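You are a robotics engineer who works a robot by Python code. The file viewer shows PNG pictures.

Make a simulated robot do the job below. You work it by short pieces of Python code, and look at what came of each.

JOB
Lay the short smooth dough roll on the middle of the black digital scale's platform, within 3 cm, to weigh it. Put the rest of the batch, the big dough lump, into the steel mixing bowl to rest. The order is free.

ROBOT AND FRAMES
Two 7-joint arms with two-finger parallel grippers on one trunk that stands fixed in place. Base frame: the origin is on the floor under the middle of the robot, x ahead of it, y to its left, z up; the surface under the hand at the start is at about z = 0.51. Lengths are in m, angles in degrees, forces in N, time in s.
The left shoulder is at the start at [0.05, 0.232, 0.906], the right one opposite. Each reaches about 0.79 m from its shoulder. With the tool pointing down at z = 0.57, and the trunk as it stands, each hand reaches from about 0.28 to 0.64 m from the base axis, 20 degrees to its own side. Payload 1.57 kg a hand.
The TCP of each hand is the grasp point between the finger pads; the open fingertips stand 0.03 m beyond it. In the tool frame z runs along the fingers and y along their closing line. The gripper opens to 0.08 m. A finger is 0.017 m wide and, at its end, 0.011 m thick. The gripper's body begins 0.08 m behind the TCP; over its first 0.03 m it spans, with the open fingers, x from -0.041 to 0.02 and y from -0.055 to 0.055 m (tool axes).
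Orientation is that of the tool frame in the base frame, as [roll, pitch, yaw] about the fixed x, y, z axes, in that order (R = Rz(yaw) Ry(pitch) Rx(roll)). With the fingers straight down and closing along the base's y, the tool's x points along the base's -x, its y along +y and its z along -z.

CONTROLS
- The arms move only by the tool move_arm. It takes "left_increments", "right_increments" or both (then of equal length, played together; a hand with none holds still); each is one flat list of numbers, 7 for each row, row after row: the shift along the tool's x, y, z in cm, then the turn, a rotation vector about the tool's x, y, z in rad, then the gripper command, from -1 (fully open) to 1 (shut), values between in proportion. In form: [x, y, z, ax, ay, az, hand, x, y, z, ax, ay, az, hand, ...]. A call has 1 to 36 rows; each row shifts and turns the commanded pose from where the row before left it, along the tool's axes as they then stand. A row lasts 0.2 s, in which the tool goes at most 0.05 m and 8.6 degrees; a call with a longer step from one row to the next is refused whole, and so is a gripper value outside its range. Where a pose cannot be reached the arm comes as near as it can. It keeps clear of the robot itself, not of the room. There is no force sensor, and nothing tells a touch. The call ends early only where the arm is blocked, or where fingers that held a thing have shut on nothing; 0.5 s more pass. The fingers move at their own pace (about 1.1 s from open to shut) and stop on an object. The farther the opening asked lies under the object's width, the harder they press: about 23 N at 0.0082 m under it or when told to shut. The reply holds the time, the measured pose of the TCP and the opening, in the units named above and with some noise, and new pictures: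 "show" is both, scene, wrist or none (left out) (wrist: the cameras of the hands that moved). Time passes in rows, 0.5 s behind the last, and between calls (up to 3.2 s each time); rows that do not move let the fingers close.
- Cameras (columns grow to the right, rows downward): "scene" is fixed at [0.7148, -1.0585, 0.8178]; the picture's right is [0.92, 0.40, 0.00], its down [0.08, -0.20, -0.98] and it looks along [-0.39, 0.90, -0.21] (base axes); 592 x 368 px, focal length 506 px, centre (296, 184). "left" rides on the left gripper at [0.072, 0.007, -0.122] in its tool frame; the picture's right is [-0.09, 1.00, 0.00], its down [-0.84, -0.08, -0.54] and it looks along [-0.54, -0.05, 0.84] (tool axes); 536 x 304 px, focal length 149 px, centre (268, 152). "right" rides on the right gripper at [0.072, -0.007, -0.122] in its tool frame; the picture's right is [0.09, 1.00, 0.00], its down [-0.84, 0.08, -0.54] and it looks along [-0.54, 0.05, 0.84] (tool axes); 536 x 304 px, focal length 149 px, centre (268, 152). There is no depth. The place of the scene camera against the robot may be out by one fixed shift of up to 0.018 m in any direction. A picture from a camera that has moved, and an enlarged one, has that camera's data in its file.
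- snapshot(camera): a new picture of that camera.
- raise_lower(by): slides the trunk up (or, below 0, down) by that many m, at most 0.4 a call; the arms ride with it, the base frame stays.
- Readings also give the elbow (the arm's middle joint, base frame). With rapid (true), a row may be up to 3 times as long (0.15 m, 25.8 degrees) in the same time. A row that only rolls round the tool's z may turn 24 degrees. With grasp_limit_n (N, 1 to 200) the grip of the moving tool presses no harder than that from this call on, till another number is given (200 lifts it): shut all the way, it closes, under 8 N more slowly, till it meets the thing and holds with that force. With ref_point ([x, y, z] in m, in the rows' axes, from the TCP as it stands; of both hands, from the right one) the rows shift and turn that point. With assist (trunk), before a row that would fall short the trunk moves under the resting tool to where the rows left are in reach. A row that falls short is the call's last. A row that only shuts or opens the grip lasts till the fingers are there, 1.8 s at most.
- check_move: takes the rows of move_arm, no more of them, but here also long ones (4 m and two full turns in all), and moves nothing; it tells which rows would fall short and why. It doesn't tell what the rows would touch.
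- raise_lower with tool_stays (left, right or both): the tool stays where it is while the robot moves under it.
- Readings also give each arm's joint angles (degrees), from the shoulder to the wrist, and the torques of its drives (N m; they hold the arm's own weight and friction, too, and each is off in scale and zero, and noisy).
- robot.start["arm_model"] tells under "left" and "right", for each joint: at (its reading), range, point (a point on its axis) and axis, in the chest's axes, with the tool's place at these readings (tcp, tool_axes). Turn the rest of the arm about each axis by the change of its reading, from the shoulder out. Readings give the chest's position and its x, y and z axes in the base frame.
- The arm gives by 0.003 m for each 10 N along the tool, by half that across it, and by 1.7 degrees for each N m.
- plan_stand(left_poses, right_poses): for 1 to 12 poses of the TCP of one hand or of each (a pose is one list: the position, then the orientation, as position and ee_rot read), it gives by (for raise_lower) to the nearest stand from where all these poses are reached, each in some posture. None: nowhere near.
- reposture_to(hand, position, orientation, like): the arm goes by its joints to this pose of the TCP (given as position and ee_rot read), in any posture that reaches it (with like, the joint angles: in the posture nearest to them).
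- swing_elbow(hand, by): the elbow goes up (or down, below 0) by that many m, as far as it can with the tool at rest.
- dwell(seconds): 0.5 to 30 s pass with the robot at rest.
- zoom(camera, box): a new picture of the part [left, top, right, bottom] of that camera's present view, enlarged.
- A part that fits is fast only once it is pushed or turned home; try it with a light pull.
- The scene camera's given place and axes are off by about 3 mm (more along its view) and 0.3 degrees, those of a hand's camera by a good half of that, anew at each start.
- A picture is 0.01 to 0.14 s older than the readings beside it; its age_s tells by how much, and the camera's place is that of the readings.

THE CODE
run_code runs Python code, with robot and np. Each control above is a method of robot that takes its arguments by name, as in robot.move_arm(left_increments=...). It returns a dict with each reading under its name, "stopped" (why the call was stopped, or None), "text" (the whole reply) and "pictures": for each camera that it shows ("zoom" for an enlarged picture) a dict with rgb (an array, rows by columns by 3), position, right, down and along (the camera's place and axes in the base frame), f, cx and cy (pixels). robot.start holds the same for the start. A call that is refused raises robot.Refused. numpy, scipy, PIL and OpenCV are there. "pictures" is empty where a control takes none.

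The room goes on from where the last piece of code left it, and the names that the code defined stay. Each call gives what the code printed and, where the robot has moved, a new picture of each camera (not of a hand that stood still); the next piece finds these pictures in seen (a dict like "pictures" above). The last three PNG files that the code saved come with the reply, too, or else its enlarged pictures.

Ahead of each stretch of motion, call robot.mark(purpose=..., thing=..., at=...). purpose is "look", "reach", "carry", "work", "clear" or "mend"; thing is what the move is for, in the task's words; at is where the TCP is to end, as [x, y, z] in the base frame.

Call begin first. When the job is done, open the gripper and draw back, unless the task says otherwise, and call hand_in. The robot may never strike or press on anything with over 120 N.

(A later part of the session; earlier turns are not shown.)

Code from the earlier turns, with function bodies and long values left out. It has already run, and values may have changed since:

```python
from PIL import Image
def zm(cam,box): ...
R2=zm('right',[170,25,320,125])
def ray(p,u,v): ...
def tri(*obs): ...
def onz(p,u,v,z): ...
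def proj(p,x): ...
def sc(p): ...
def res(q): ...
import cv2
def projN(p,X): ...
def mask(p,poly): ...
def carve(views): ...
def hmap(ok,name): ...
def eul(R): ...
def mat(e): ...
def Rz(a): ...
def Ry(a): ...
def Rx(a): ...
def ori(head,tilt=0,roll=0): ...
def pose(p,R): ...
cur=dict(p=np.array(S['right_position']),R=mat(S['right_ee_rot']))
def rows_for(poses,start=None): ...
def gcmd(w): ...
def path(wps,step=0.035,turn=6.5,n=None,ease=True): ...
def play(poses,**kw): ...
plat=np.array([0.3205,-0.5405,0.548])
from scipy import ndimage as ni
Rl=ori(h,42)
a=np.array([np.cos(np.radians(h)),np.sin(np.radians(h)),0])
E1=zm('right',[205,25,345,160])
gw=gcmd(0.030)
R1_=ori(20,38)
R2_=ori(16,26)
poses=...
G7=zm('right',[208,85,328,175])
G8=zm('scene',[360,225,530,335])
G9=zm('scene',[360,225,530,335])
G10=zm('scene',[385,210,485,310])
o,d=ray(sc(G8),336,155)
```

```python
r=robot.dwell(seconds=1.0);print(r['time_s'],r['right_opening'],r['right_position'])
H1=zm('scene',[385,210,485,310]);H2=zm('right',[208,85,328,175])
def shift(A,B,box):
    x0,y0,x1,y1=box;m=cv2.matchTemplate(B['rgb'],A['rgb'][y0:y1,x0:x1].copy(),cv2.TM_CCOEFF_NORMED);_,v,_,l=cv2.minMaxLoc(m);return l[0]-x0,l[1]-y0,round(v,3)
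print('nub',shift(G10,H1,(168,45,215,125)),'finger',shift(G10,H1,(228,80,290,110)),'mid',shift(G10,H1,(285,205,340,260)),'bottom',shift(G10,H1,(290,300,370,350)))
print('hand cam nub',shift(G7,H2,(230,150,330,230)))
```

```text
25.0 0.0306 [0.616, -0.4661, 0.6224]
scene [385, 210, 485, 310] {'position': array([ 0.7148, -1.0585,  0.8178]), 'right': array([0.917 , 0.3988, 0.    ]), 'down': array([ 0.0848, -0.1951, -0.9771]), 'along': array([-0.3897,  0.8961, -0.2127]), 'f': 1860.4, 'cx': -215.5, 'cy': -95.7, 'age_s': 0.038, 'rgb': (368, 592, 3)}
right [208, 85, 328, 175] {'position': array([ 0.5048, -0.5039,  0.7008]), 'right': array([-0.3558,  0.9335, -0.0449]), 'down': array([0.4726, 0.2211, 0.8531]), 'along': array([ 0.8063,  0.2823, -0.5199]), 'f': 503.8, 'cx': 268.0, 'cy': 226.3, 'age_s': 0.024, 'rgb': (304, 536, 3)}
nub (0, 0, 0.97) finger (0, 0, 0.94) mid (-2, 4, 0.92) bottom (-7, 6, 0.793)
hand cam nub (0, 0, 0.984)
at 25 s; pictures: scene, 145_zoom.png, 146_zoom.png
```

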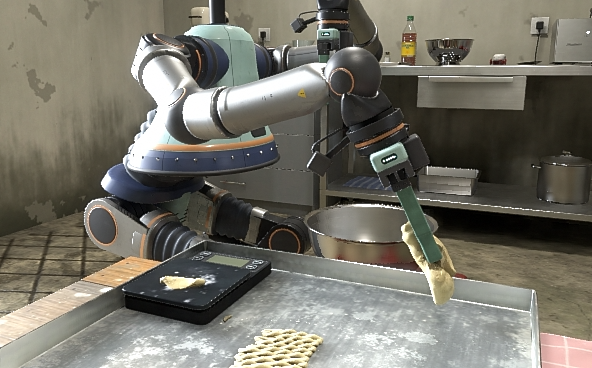

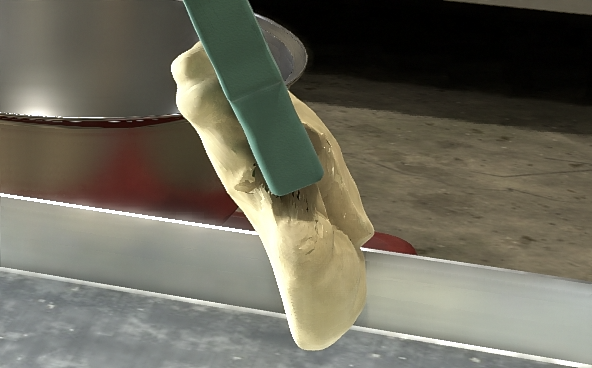

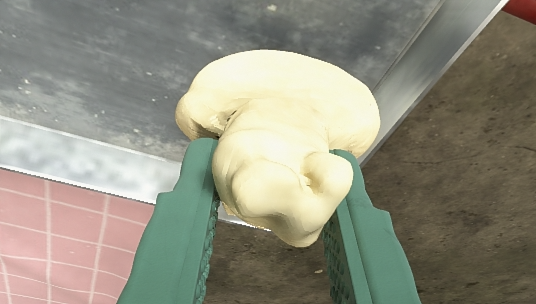

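```python
def T(tipxyz,hh,tt,g):
    R=ori(hh,tt);return (np.array(tipxyz)-0.026*R[:,2],R,g)
poses=path([T([0.614,-0.457,0.638],16,21,gw),T([0.565,-0.36,0.652],16,13,gw),T([0.497,-0.19,0.642],16,10,gw),T([0.484,-0.140,0.59],16,10,gw),T([0.484,-0.137,0.515],16,10,gw)],step=0.038)
r=play(poses)
I1=zm('left',[180,75,310,185]);I2=zm('right',[150,20,390,200]);I3=zm('scene',[270,130,470,290])
```

```text
15 rows; aim [ 0.4797 -0.1382  0.5406] [ 180.   10. -164.]
time_s: 28.3
right_position: [0.4787, -0.1384, 0.539]
right_ee_rot: [-179.9, 9.9, -164.1]
right_opening: 0.0303
right_joint angles: [59.4, 32.8, -66.2, 97.2, 58.8, -91.1, 40.8]
right_joint torques: [13.77, 1.61, 5.39, 2.25, -0.15, 0.16, 0.11]
right_elbow: [0.2743, -0.3738, 0.7112]
right joints allow a turn about the tool's z of: [160.0, -220.0]
trunk travel left (down, up): [-0.004, 0.439]
chest position: [0.0008, -0.0003, 0.8372]
left [180, 75, 310, 185] {'position': array([ 0.2716, -0.0389,  0.9042]), 'right': array([ 0.0933,  0.9957, -0.0009]), 'down': array([ 0.8367, -0.0779,  0.5421]), 'along': array([ 0.5397, -0.0513, -0.8403]), 'f': 412.2, 'cx': 331.6, 'cy': 212.8, 'age_s': 0.037, 'rgb': (304, 536, 3)}
right [150, 20, 390, 200] {'position': array([ 0.3915, -0.1701,  0.6473]), 'right': array([-0.3605,  0.9326, -0.0167]), 'down': array([0.6822, 0.2758, 0.6772]), 'along': array([ 0.6362,  0.2328, -0.7357]), 'f': 251.9, 'cx': 264.6, 'cy': 222.9, 'age_s': 0.045, 'rgb': (304, 536, 3)}
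scene [270, 130, 470, 290] {'position': array([ 0.7148, -1.0585,  0.8178]), 'right': array([0.917 , 0.3988, 0.    ]), 'down': array([ 0.0848, -0.1951, -0.9771]), 'along': array([-0.3897,  0.8961, -0.2127]), 'f': 1162.7, 'cx': 125.8, 'cy': 124.2, 'age_s': 0.026, 'rgb': (368, 592, 3)}
at 28 s; pictures: scene, right, 150_zoom.png, 151_zoom.png, 152_zoom.png
```

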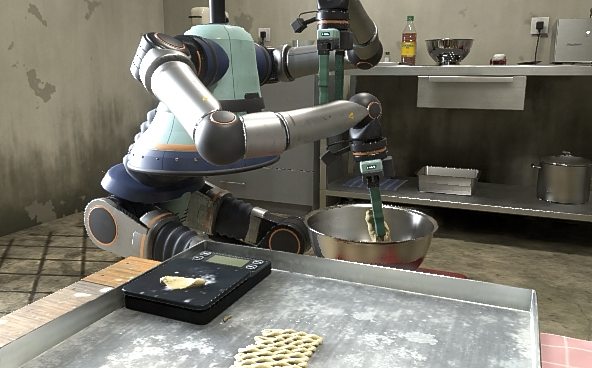

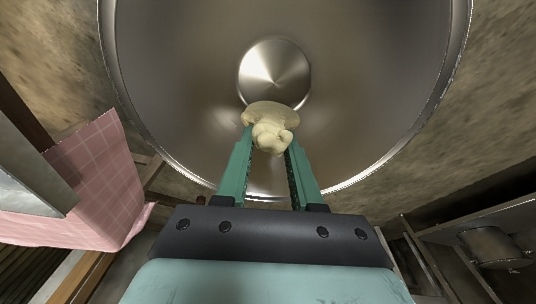

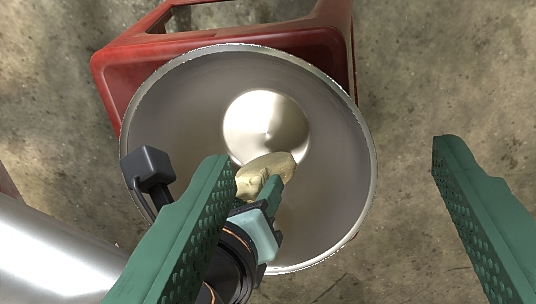

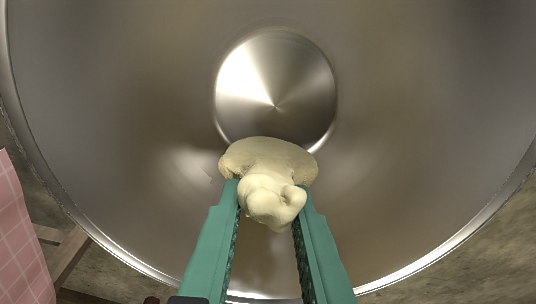

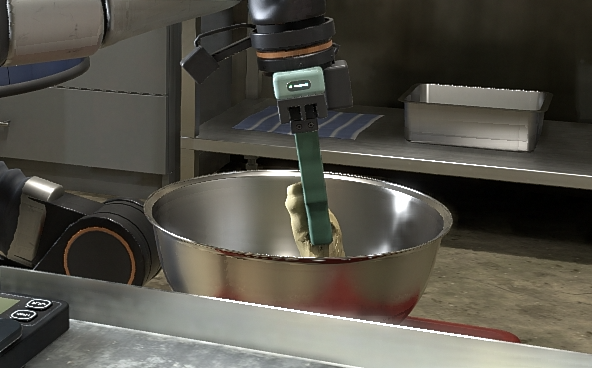

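```python
print('bowl bottom',tri((I2,277,105),(I1,268,133)))
poses=path([T([0.482,-0.138,0.486],16,11,gw),T([0.468,-0.141,0.465],16,15,gw),T([0.450,-0.145,0.450],16,18,gw)],n=7)
robot.mark(purpose='carry',thing='big dough lump',at=[float(v) for v in poses[-1][0]])
r=play(poses)
J0=zm('left',[205,95,280,150])
if r and not r['stopped']:
    robot.mark(purpose='clear',thing='big dough lump',at=[0.43,-0.16,0.62])
    r=play([(cur['p'],cur['R'],-1)])
J1=zm('left',[205,95,280,150]);J2=zm('right',[198,80,338,180])
```

```text
bowl bottom (array([ 0.458 , -0.137 ,  0.4167]), [0.001, 0.001])
STOPPED stopped in row 7 (right hand): the held thing left the tool; the commanded pose is now the measured one
7 rows; aim [ 0.4417 -0.1472  0.4732] [ 179.8   18.2 -164.3]
time_s: 30.2
right_position: [0.4417, -0.1472, 0.4732]
right_ee_rot: [179.8, 18.2, -164.3]
right_opening: 0.0296
right_joint angles: [48.4, 40.6, -70.9, 107.9, 44.8, -77.4, 47.6]
right_joint torques: [11.24, 2.35, 4.65, 3.01, -0.08, 0.06, 0.03]
right_elbow: [0.2293, -0.4081, 0.6832]
right joints allow a turn about the tool's z of: [160.0, -260.0]
trunk travel left (down, up): [-0.005, 0.438]
chest position: [0.0007, -0.0003, 0.8375]
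stopped in row 7 (right hand): the held thing left the tool; the commanded pose is now the measured one
left [205, 95, 280, 150] {'position': array([ 0.2715, -0.0389,  0.9042]), 'right': array([ 0.0931,  0.9957, -0.0009]), 'down': array([ 0.8368, -0.0777,  0.5419]), 'along': array([ 0.5395, -0.0512, -0.8404]), 'f': 824.4, 'cx': 408.9, 'cy': 315.1, 'age_s': 0.027, 'rgb': (304, 536, 3)}
left [205, 95, 280, 150] {'position': array([ 0.2715, -0.0389,  0.9042]), 'right': array([ 0.0931,  0.9957, -0.0009]), 'down': array([ 0.8368, -0.0777,  0.5419]), 'along': array([ 0.5395, -0.0512, -0.8404]), 'f': 824.4, 'cx': 408.9, 'cy': 315.1, 'age_s': 0.027, 'rgb': (304, 536, 3)}
right [198, 80, 338, 180] {'position': array([ 0.341 , -0.1829,  0.5669]), 'right': array([-0.3571,  0.9338, -0.0249]), 'down': array([0.5842, 0.244 , 0.7741]), 'along': array([ 0.7288,  0.2619, -0.6326]), 'f': 453.4, 'cx': 268.0, 'cy': 218.9, 'age_s': 0.035, 'rgb': (304, 536, 3)}
at 30 s; pictures: scene, right, 156_zoom.png, 157_zoom.png, 158_zoom.png
```

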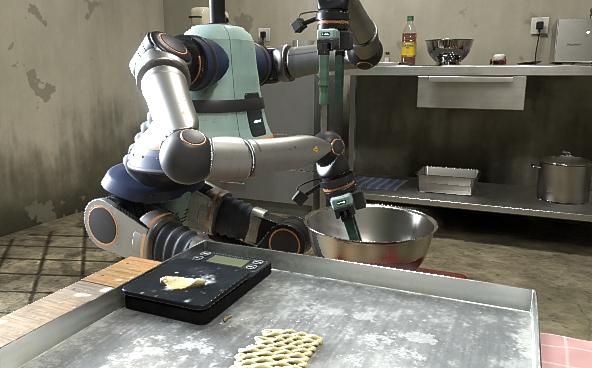

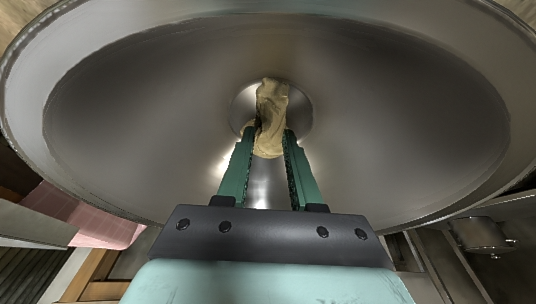

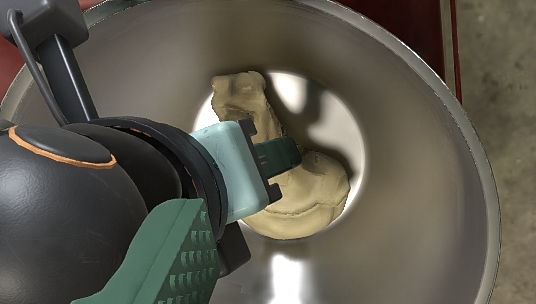

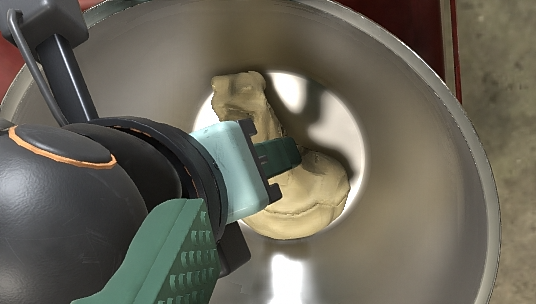

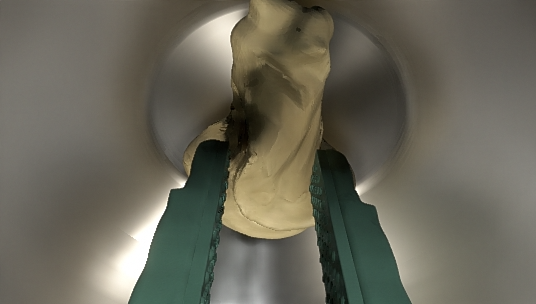

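```python
K1=zm('scene',[115,235,280,335]);K2=zm('left',[15,55,140,140]);K1s=sc(K1)
def ortho(p,z,x0=0.24,y0=-0.63,n=160,m=240,res=0.0005):
    X,Y=np.meshgrid(x0+np.arange(int(n*0.001/res))*res,y0+np.arange(int(m*0.001/res))*res,indexing='ij')
    uv=projN(p,np.stack([X,Y,np.full_like(X,z)],-1)).astype(np.float32)
    im=cv2.remap(p['rgb'],uv[...,0],uv[...,1],cv2.INTER_LINEAR)
    im=(255*(im/255.)**0.6).astype(np.uint8)
    c=(int((plat[1]-y0)/res),int((plat[0]-x0)/res));cv2.circle(im,c,int(0.03/res),(255,0,0),1);cv2.drawMarker(im,c,(255,0,0),0,10)
    return im
Image.fromarray(np.vstack([np.hstack([ortho(E1,0.548),ortho(K2,0.548)]),np.hstack([ortho(K1s,0.548),ortho(R2,0.548)])])).save('o.png')
for p in (E1,K2,K1s):
    im=p['rgb'].astype(int);m=(im[...,0]>120)&(im[...,0]-im[...,2]>18)
    lab,n=ni.label(m);u,v=proj(p,[0.322,-0.563,0.553]).astype(int);k=lab[v,u];vv,uu=np.nonzero(lab==k)
    print(k,len(uu),uu.mean(),vv.mean(),onz(p,uu.mean(),vv.mean(),0.553))
K3=zm('scene',[150,258,230,308]);Image.fromarray(K3['rgb']).save('k3.png')
```

```text
scene [115, 235, 280, 335] {'position': array([ 0.7148, -1.0585,  0.8178]), 'right': array([0.917 , 0.3988, 0.    ]), 'down': array([ 0.0848, -0.1951, -0.9771]), 'along': array([-0.3897,  0.8961, -0.2127]), 'f': 1813.8, 'cx': 649.4, 'cy': -178.4, 'age_s': 0.049, 'rgb': (368, 592, 3)}
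left [15, 55, 140, 140] {'position': array([ 0.2715, -0.0389,  0.9042]), 'right': array([ 0.0931,  0.9957, -0.0009]), 'down': array([ 0.8368, -0.0777,  0.5419]), 'along': array([ 0.5395, -0.0512, -0.8404]), 'f': 533.5, 'cx': 949.3, 'cy': 346.9, 'age_s': 0.027, 'rgb': (304, 536, 3)}
11 2155 214.47146171693734 177.17772621809746 [ 0.32   -0.5644  0.553 ]
0 137410 239.10792518739538 168.0899133978604 [ 0.318  -0.5036  0.553 ]
179 4524 235.0369142351901 173.354774535809 [ 0.3251 -0.5661  0.553 ]
scene [150, 258, 230, 308] {'position': array([ 0.7148, -1.0585,  0.8178]), 'right': array([0.917 , 0.3988, 0.    ]), 'down': array([ 0.0848, -0.1951, -0.9771]), 'along': array([-0.3897,  0.8961, -0.2127]), 'f': 3720.7, 'cx': 1076.2, 'cy': -544.6, 'age_s': 0.049, 'rgb': (368, 592, 3)}
at 30 s; pictures: o.png, k3.png
```

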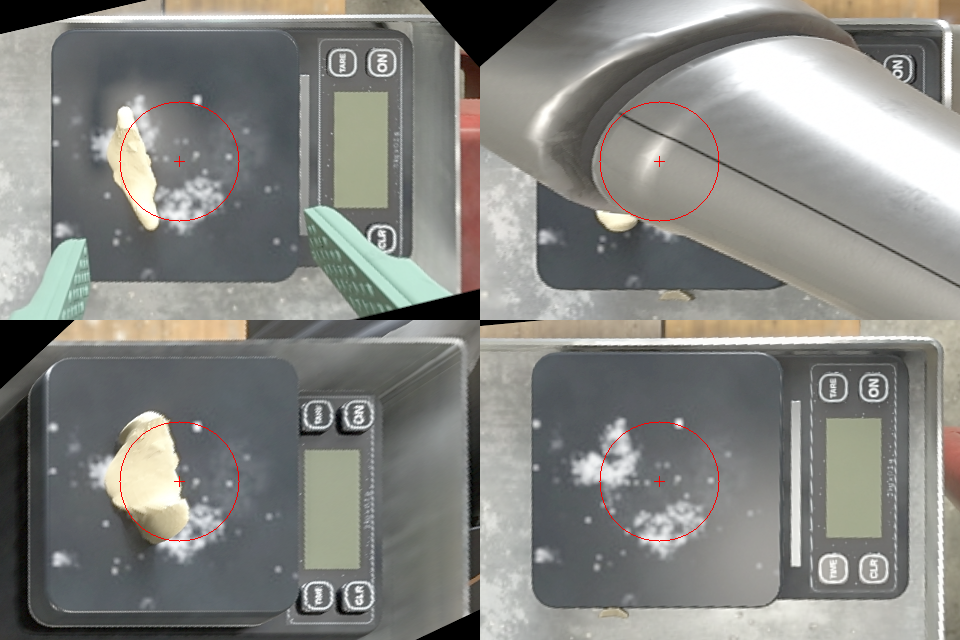

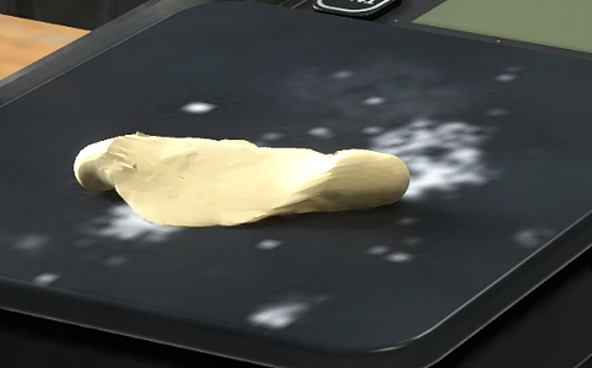

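```python
poses=path([T([0.447,-0.146,0.485],16,18,-1),T([0.446,-0.155,0.56],16,17,-1),T([0.446,-0.195,0.635],16,16,-1)],step=0.035)
robot.mark(purpose='clear',thing='big dough lump',at=[float(v) for v in poses[-1][0]])
r=play(poses)
M1=zm('left',[190,80,300,180]);M2=zm('right',[200,30,420,190]);M3=zm('scene',[110,190,450,368])
print('bowl rim now vs fit',onz(M1,*proj(M1,[0.4597,-0.0122,0.5343]),0.5343),proj(M1,[0.4597,-0.0122,0.5343]))
im=M3['rgb'].astype(int);m=(im[...,0]>120)&(im[...,0]-im[...,2]>18);lab,n=ni.label(m);u,v=proj(sc(M3),[0.322,-0.563,0.553]).astype(int);vv,uu=np.nonzero(lab==lab[v,u]);print('roll',onz(sc(M3),uu.mean(),vv.mean(),0.553))
```

```text
8 rows; aim [ 0.4391 -0.197   0.66  ] [-180.   16. -164.]
time_s: 32.2
right_position: [0.4413, -0.197, 0.6627]
right_ee_rot: [180.0, 16.0, -164.1]
right_opening: 0.0801
right_joint angles: [66.7, 48.6, -56.2, 117.2, 71.3, -99.5, 43.8]
right_joint torques: [10.99, 1.84, 5.15, 1.17, -0.19, 0.17, 0.02]
right_elbow: [0.2443, -0.4427, 0.763]
right joints allow a turn about the tool's z of: [130.0, -220.0]
trunk travel left (down, up): [-0.005, 0.438]
chest position: [0.0007, -0.0003, 0.8375]
left [190, 80, 300, 180] {'position': array([ 0.2715, -0.039 ,  0.9042]), 'right': array([ 0.0932,  0.9957, -0.0009]), 'down': array([ 0.8367, -0.0779,  0.5421]), 'along': array([ 0.5397, -0.0513, -0.8403]), 'f': 453.4, 'cx': 337.9, 'cy': 218.9, 'age_s': 0.038, 'rgb': (304, 536, 3)}
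right [200, 30, 420, 190] {'position': array([ 0.3424, -0.2327,  0.7586]), 'right': array([-0.3567,  0.9339, -0.0255]), 'down': array([0.6085, 0.253 , 0.7522]), 'along': array([ 0.7089,  0.2528, -0.6585]), 'f': 283.4, 'cx': 188.2, 'cy': 231.8, 'age_s': 0.046, 'rgb': (304, 536, 3)}
scene [110, 190, 450, 368] {'position': array([ 0.7148, -1.0585,  0.8178]), 'right': array([0.917 , 0.3988, 0.    ]), 'down': array([ 0.0848, -0.1951, -0.9771]), 'along': array([-0.3897,  0.8961, -0.2127]), 'f': 880.2, 'cx': 323.9, 'cy': 47.6, 'age_s': 0.027, 'rgb': (368, 592, 3)}
bowl rim now vs fit [ 0.4597 -0.0122  0.5343] [387.0518 169.1022]
roll [ 0.3246 -0.5656  0.553 ]
at 32 s; pictures: scene, right, 165_zoom.png, 166_zoom.png, 167_zoom.png
```

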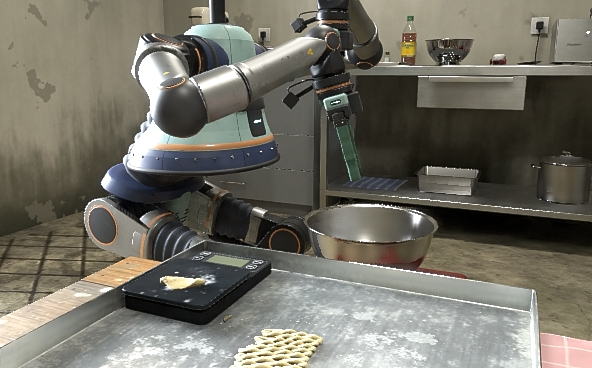

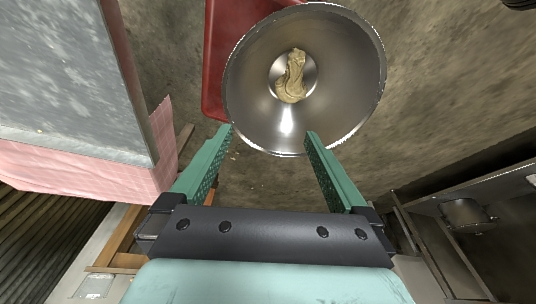

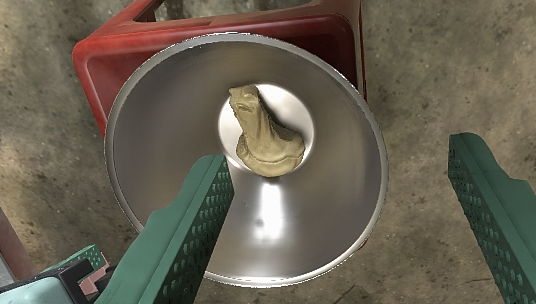

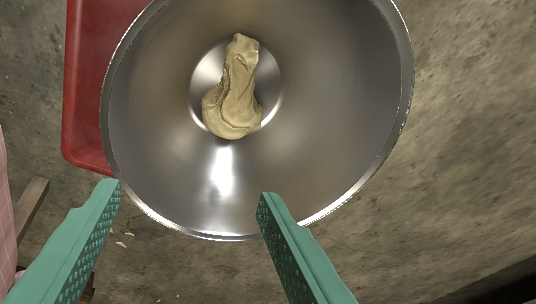

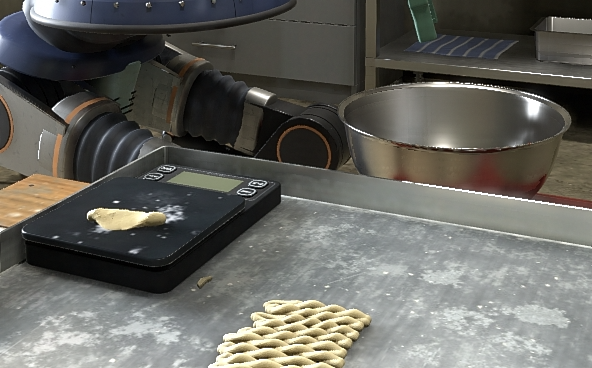

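```python
N1=zm('left',[15,55,140,140]);N2=sc(zm('scene',[150,258,230,308]))
def cen(p):
    im=p['rgb'].astype(int);m=(im[...,0]>120)&(im[...,0]-im[...,2]>18);lab,n=ni.label(m)
    u,v=proj(p,[0.322,-0.562,0.554]).astype(int);w=lab[v-6:v+7,u-6:u+7];k=np.bincount(w[w>0]).argmax();vv,uu=np.nonzero(lab==k);return (p,uu.mean(),vv.mean())
x,e=tri(cen(N1),cen(N2));print(x,e,'off middle',np.linalg.norm((x-plat)[:2]))
x,e=tri(cen(N1),cen(N2),cen(E1));print(x,e,'off middle',np.linalg.norm((x-plat)[:2]))
```

```text
left [15, 55, 140, 140] {'position': array([ 0.2715, -0.039 ,  0.9042]), 'right': array([ 0.0932,  0.9957, -0.0009]), 'down': array([ 0.8367, -0.0779,  0.5421]), 'along': array([ 0.5397, -0.0513, -0.8403]), 'f': 533.5, 'cx': 949.3, 'cy': 346.9, 'age_s': 0.038, 'rgb': (304, 536, 3)}
scene [150, 258, 230, 308] {'position': array([ 0.7148, -1.0585,  0.8178]), 'right': array([0.917 , 0.3988, 0.    ]), 'down': array([ 0.0848, -0.1951, -0.9771]), 'along': array([-0.3897,  0.8961, -0.2127]), 'f': 3720.7, 'cx': 1076.2, 'cy': -544.6, 'age_s': 0.027, 'rgb': (368, 592, 3)}
[ 0.3242 -0.5632  0.5512] [0.001, 0.001] off middle 0.0230042565895751
[ 0.3232 -0.5637  0.5506] [0.0019, 0.0011, 0.0021] off middle 0.023372548891119536
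at 32 s; pictures: 169_zoom.png, 170_zoom.png
```

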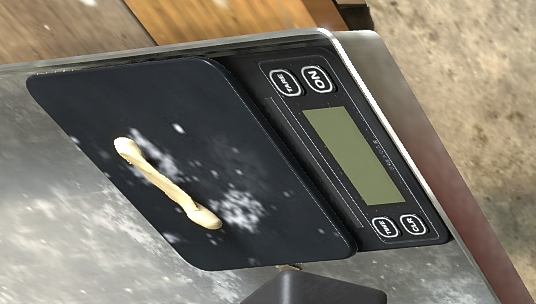

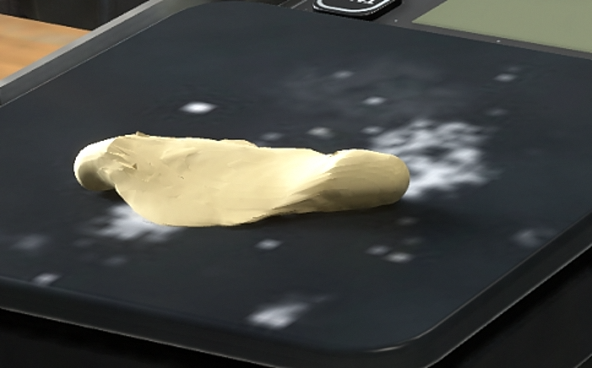

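Request:
hand_in()

```text
Handed in.
```

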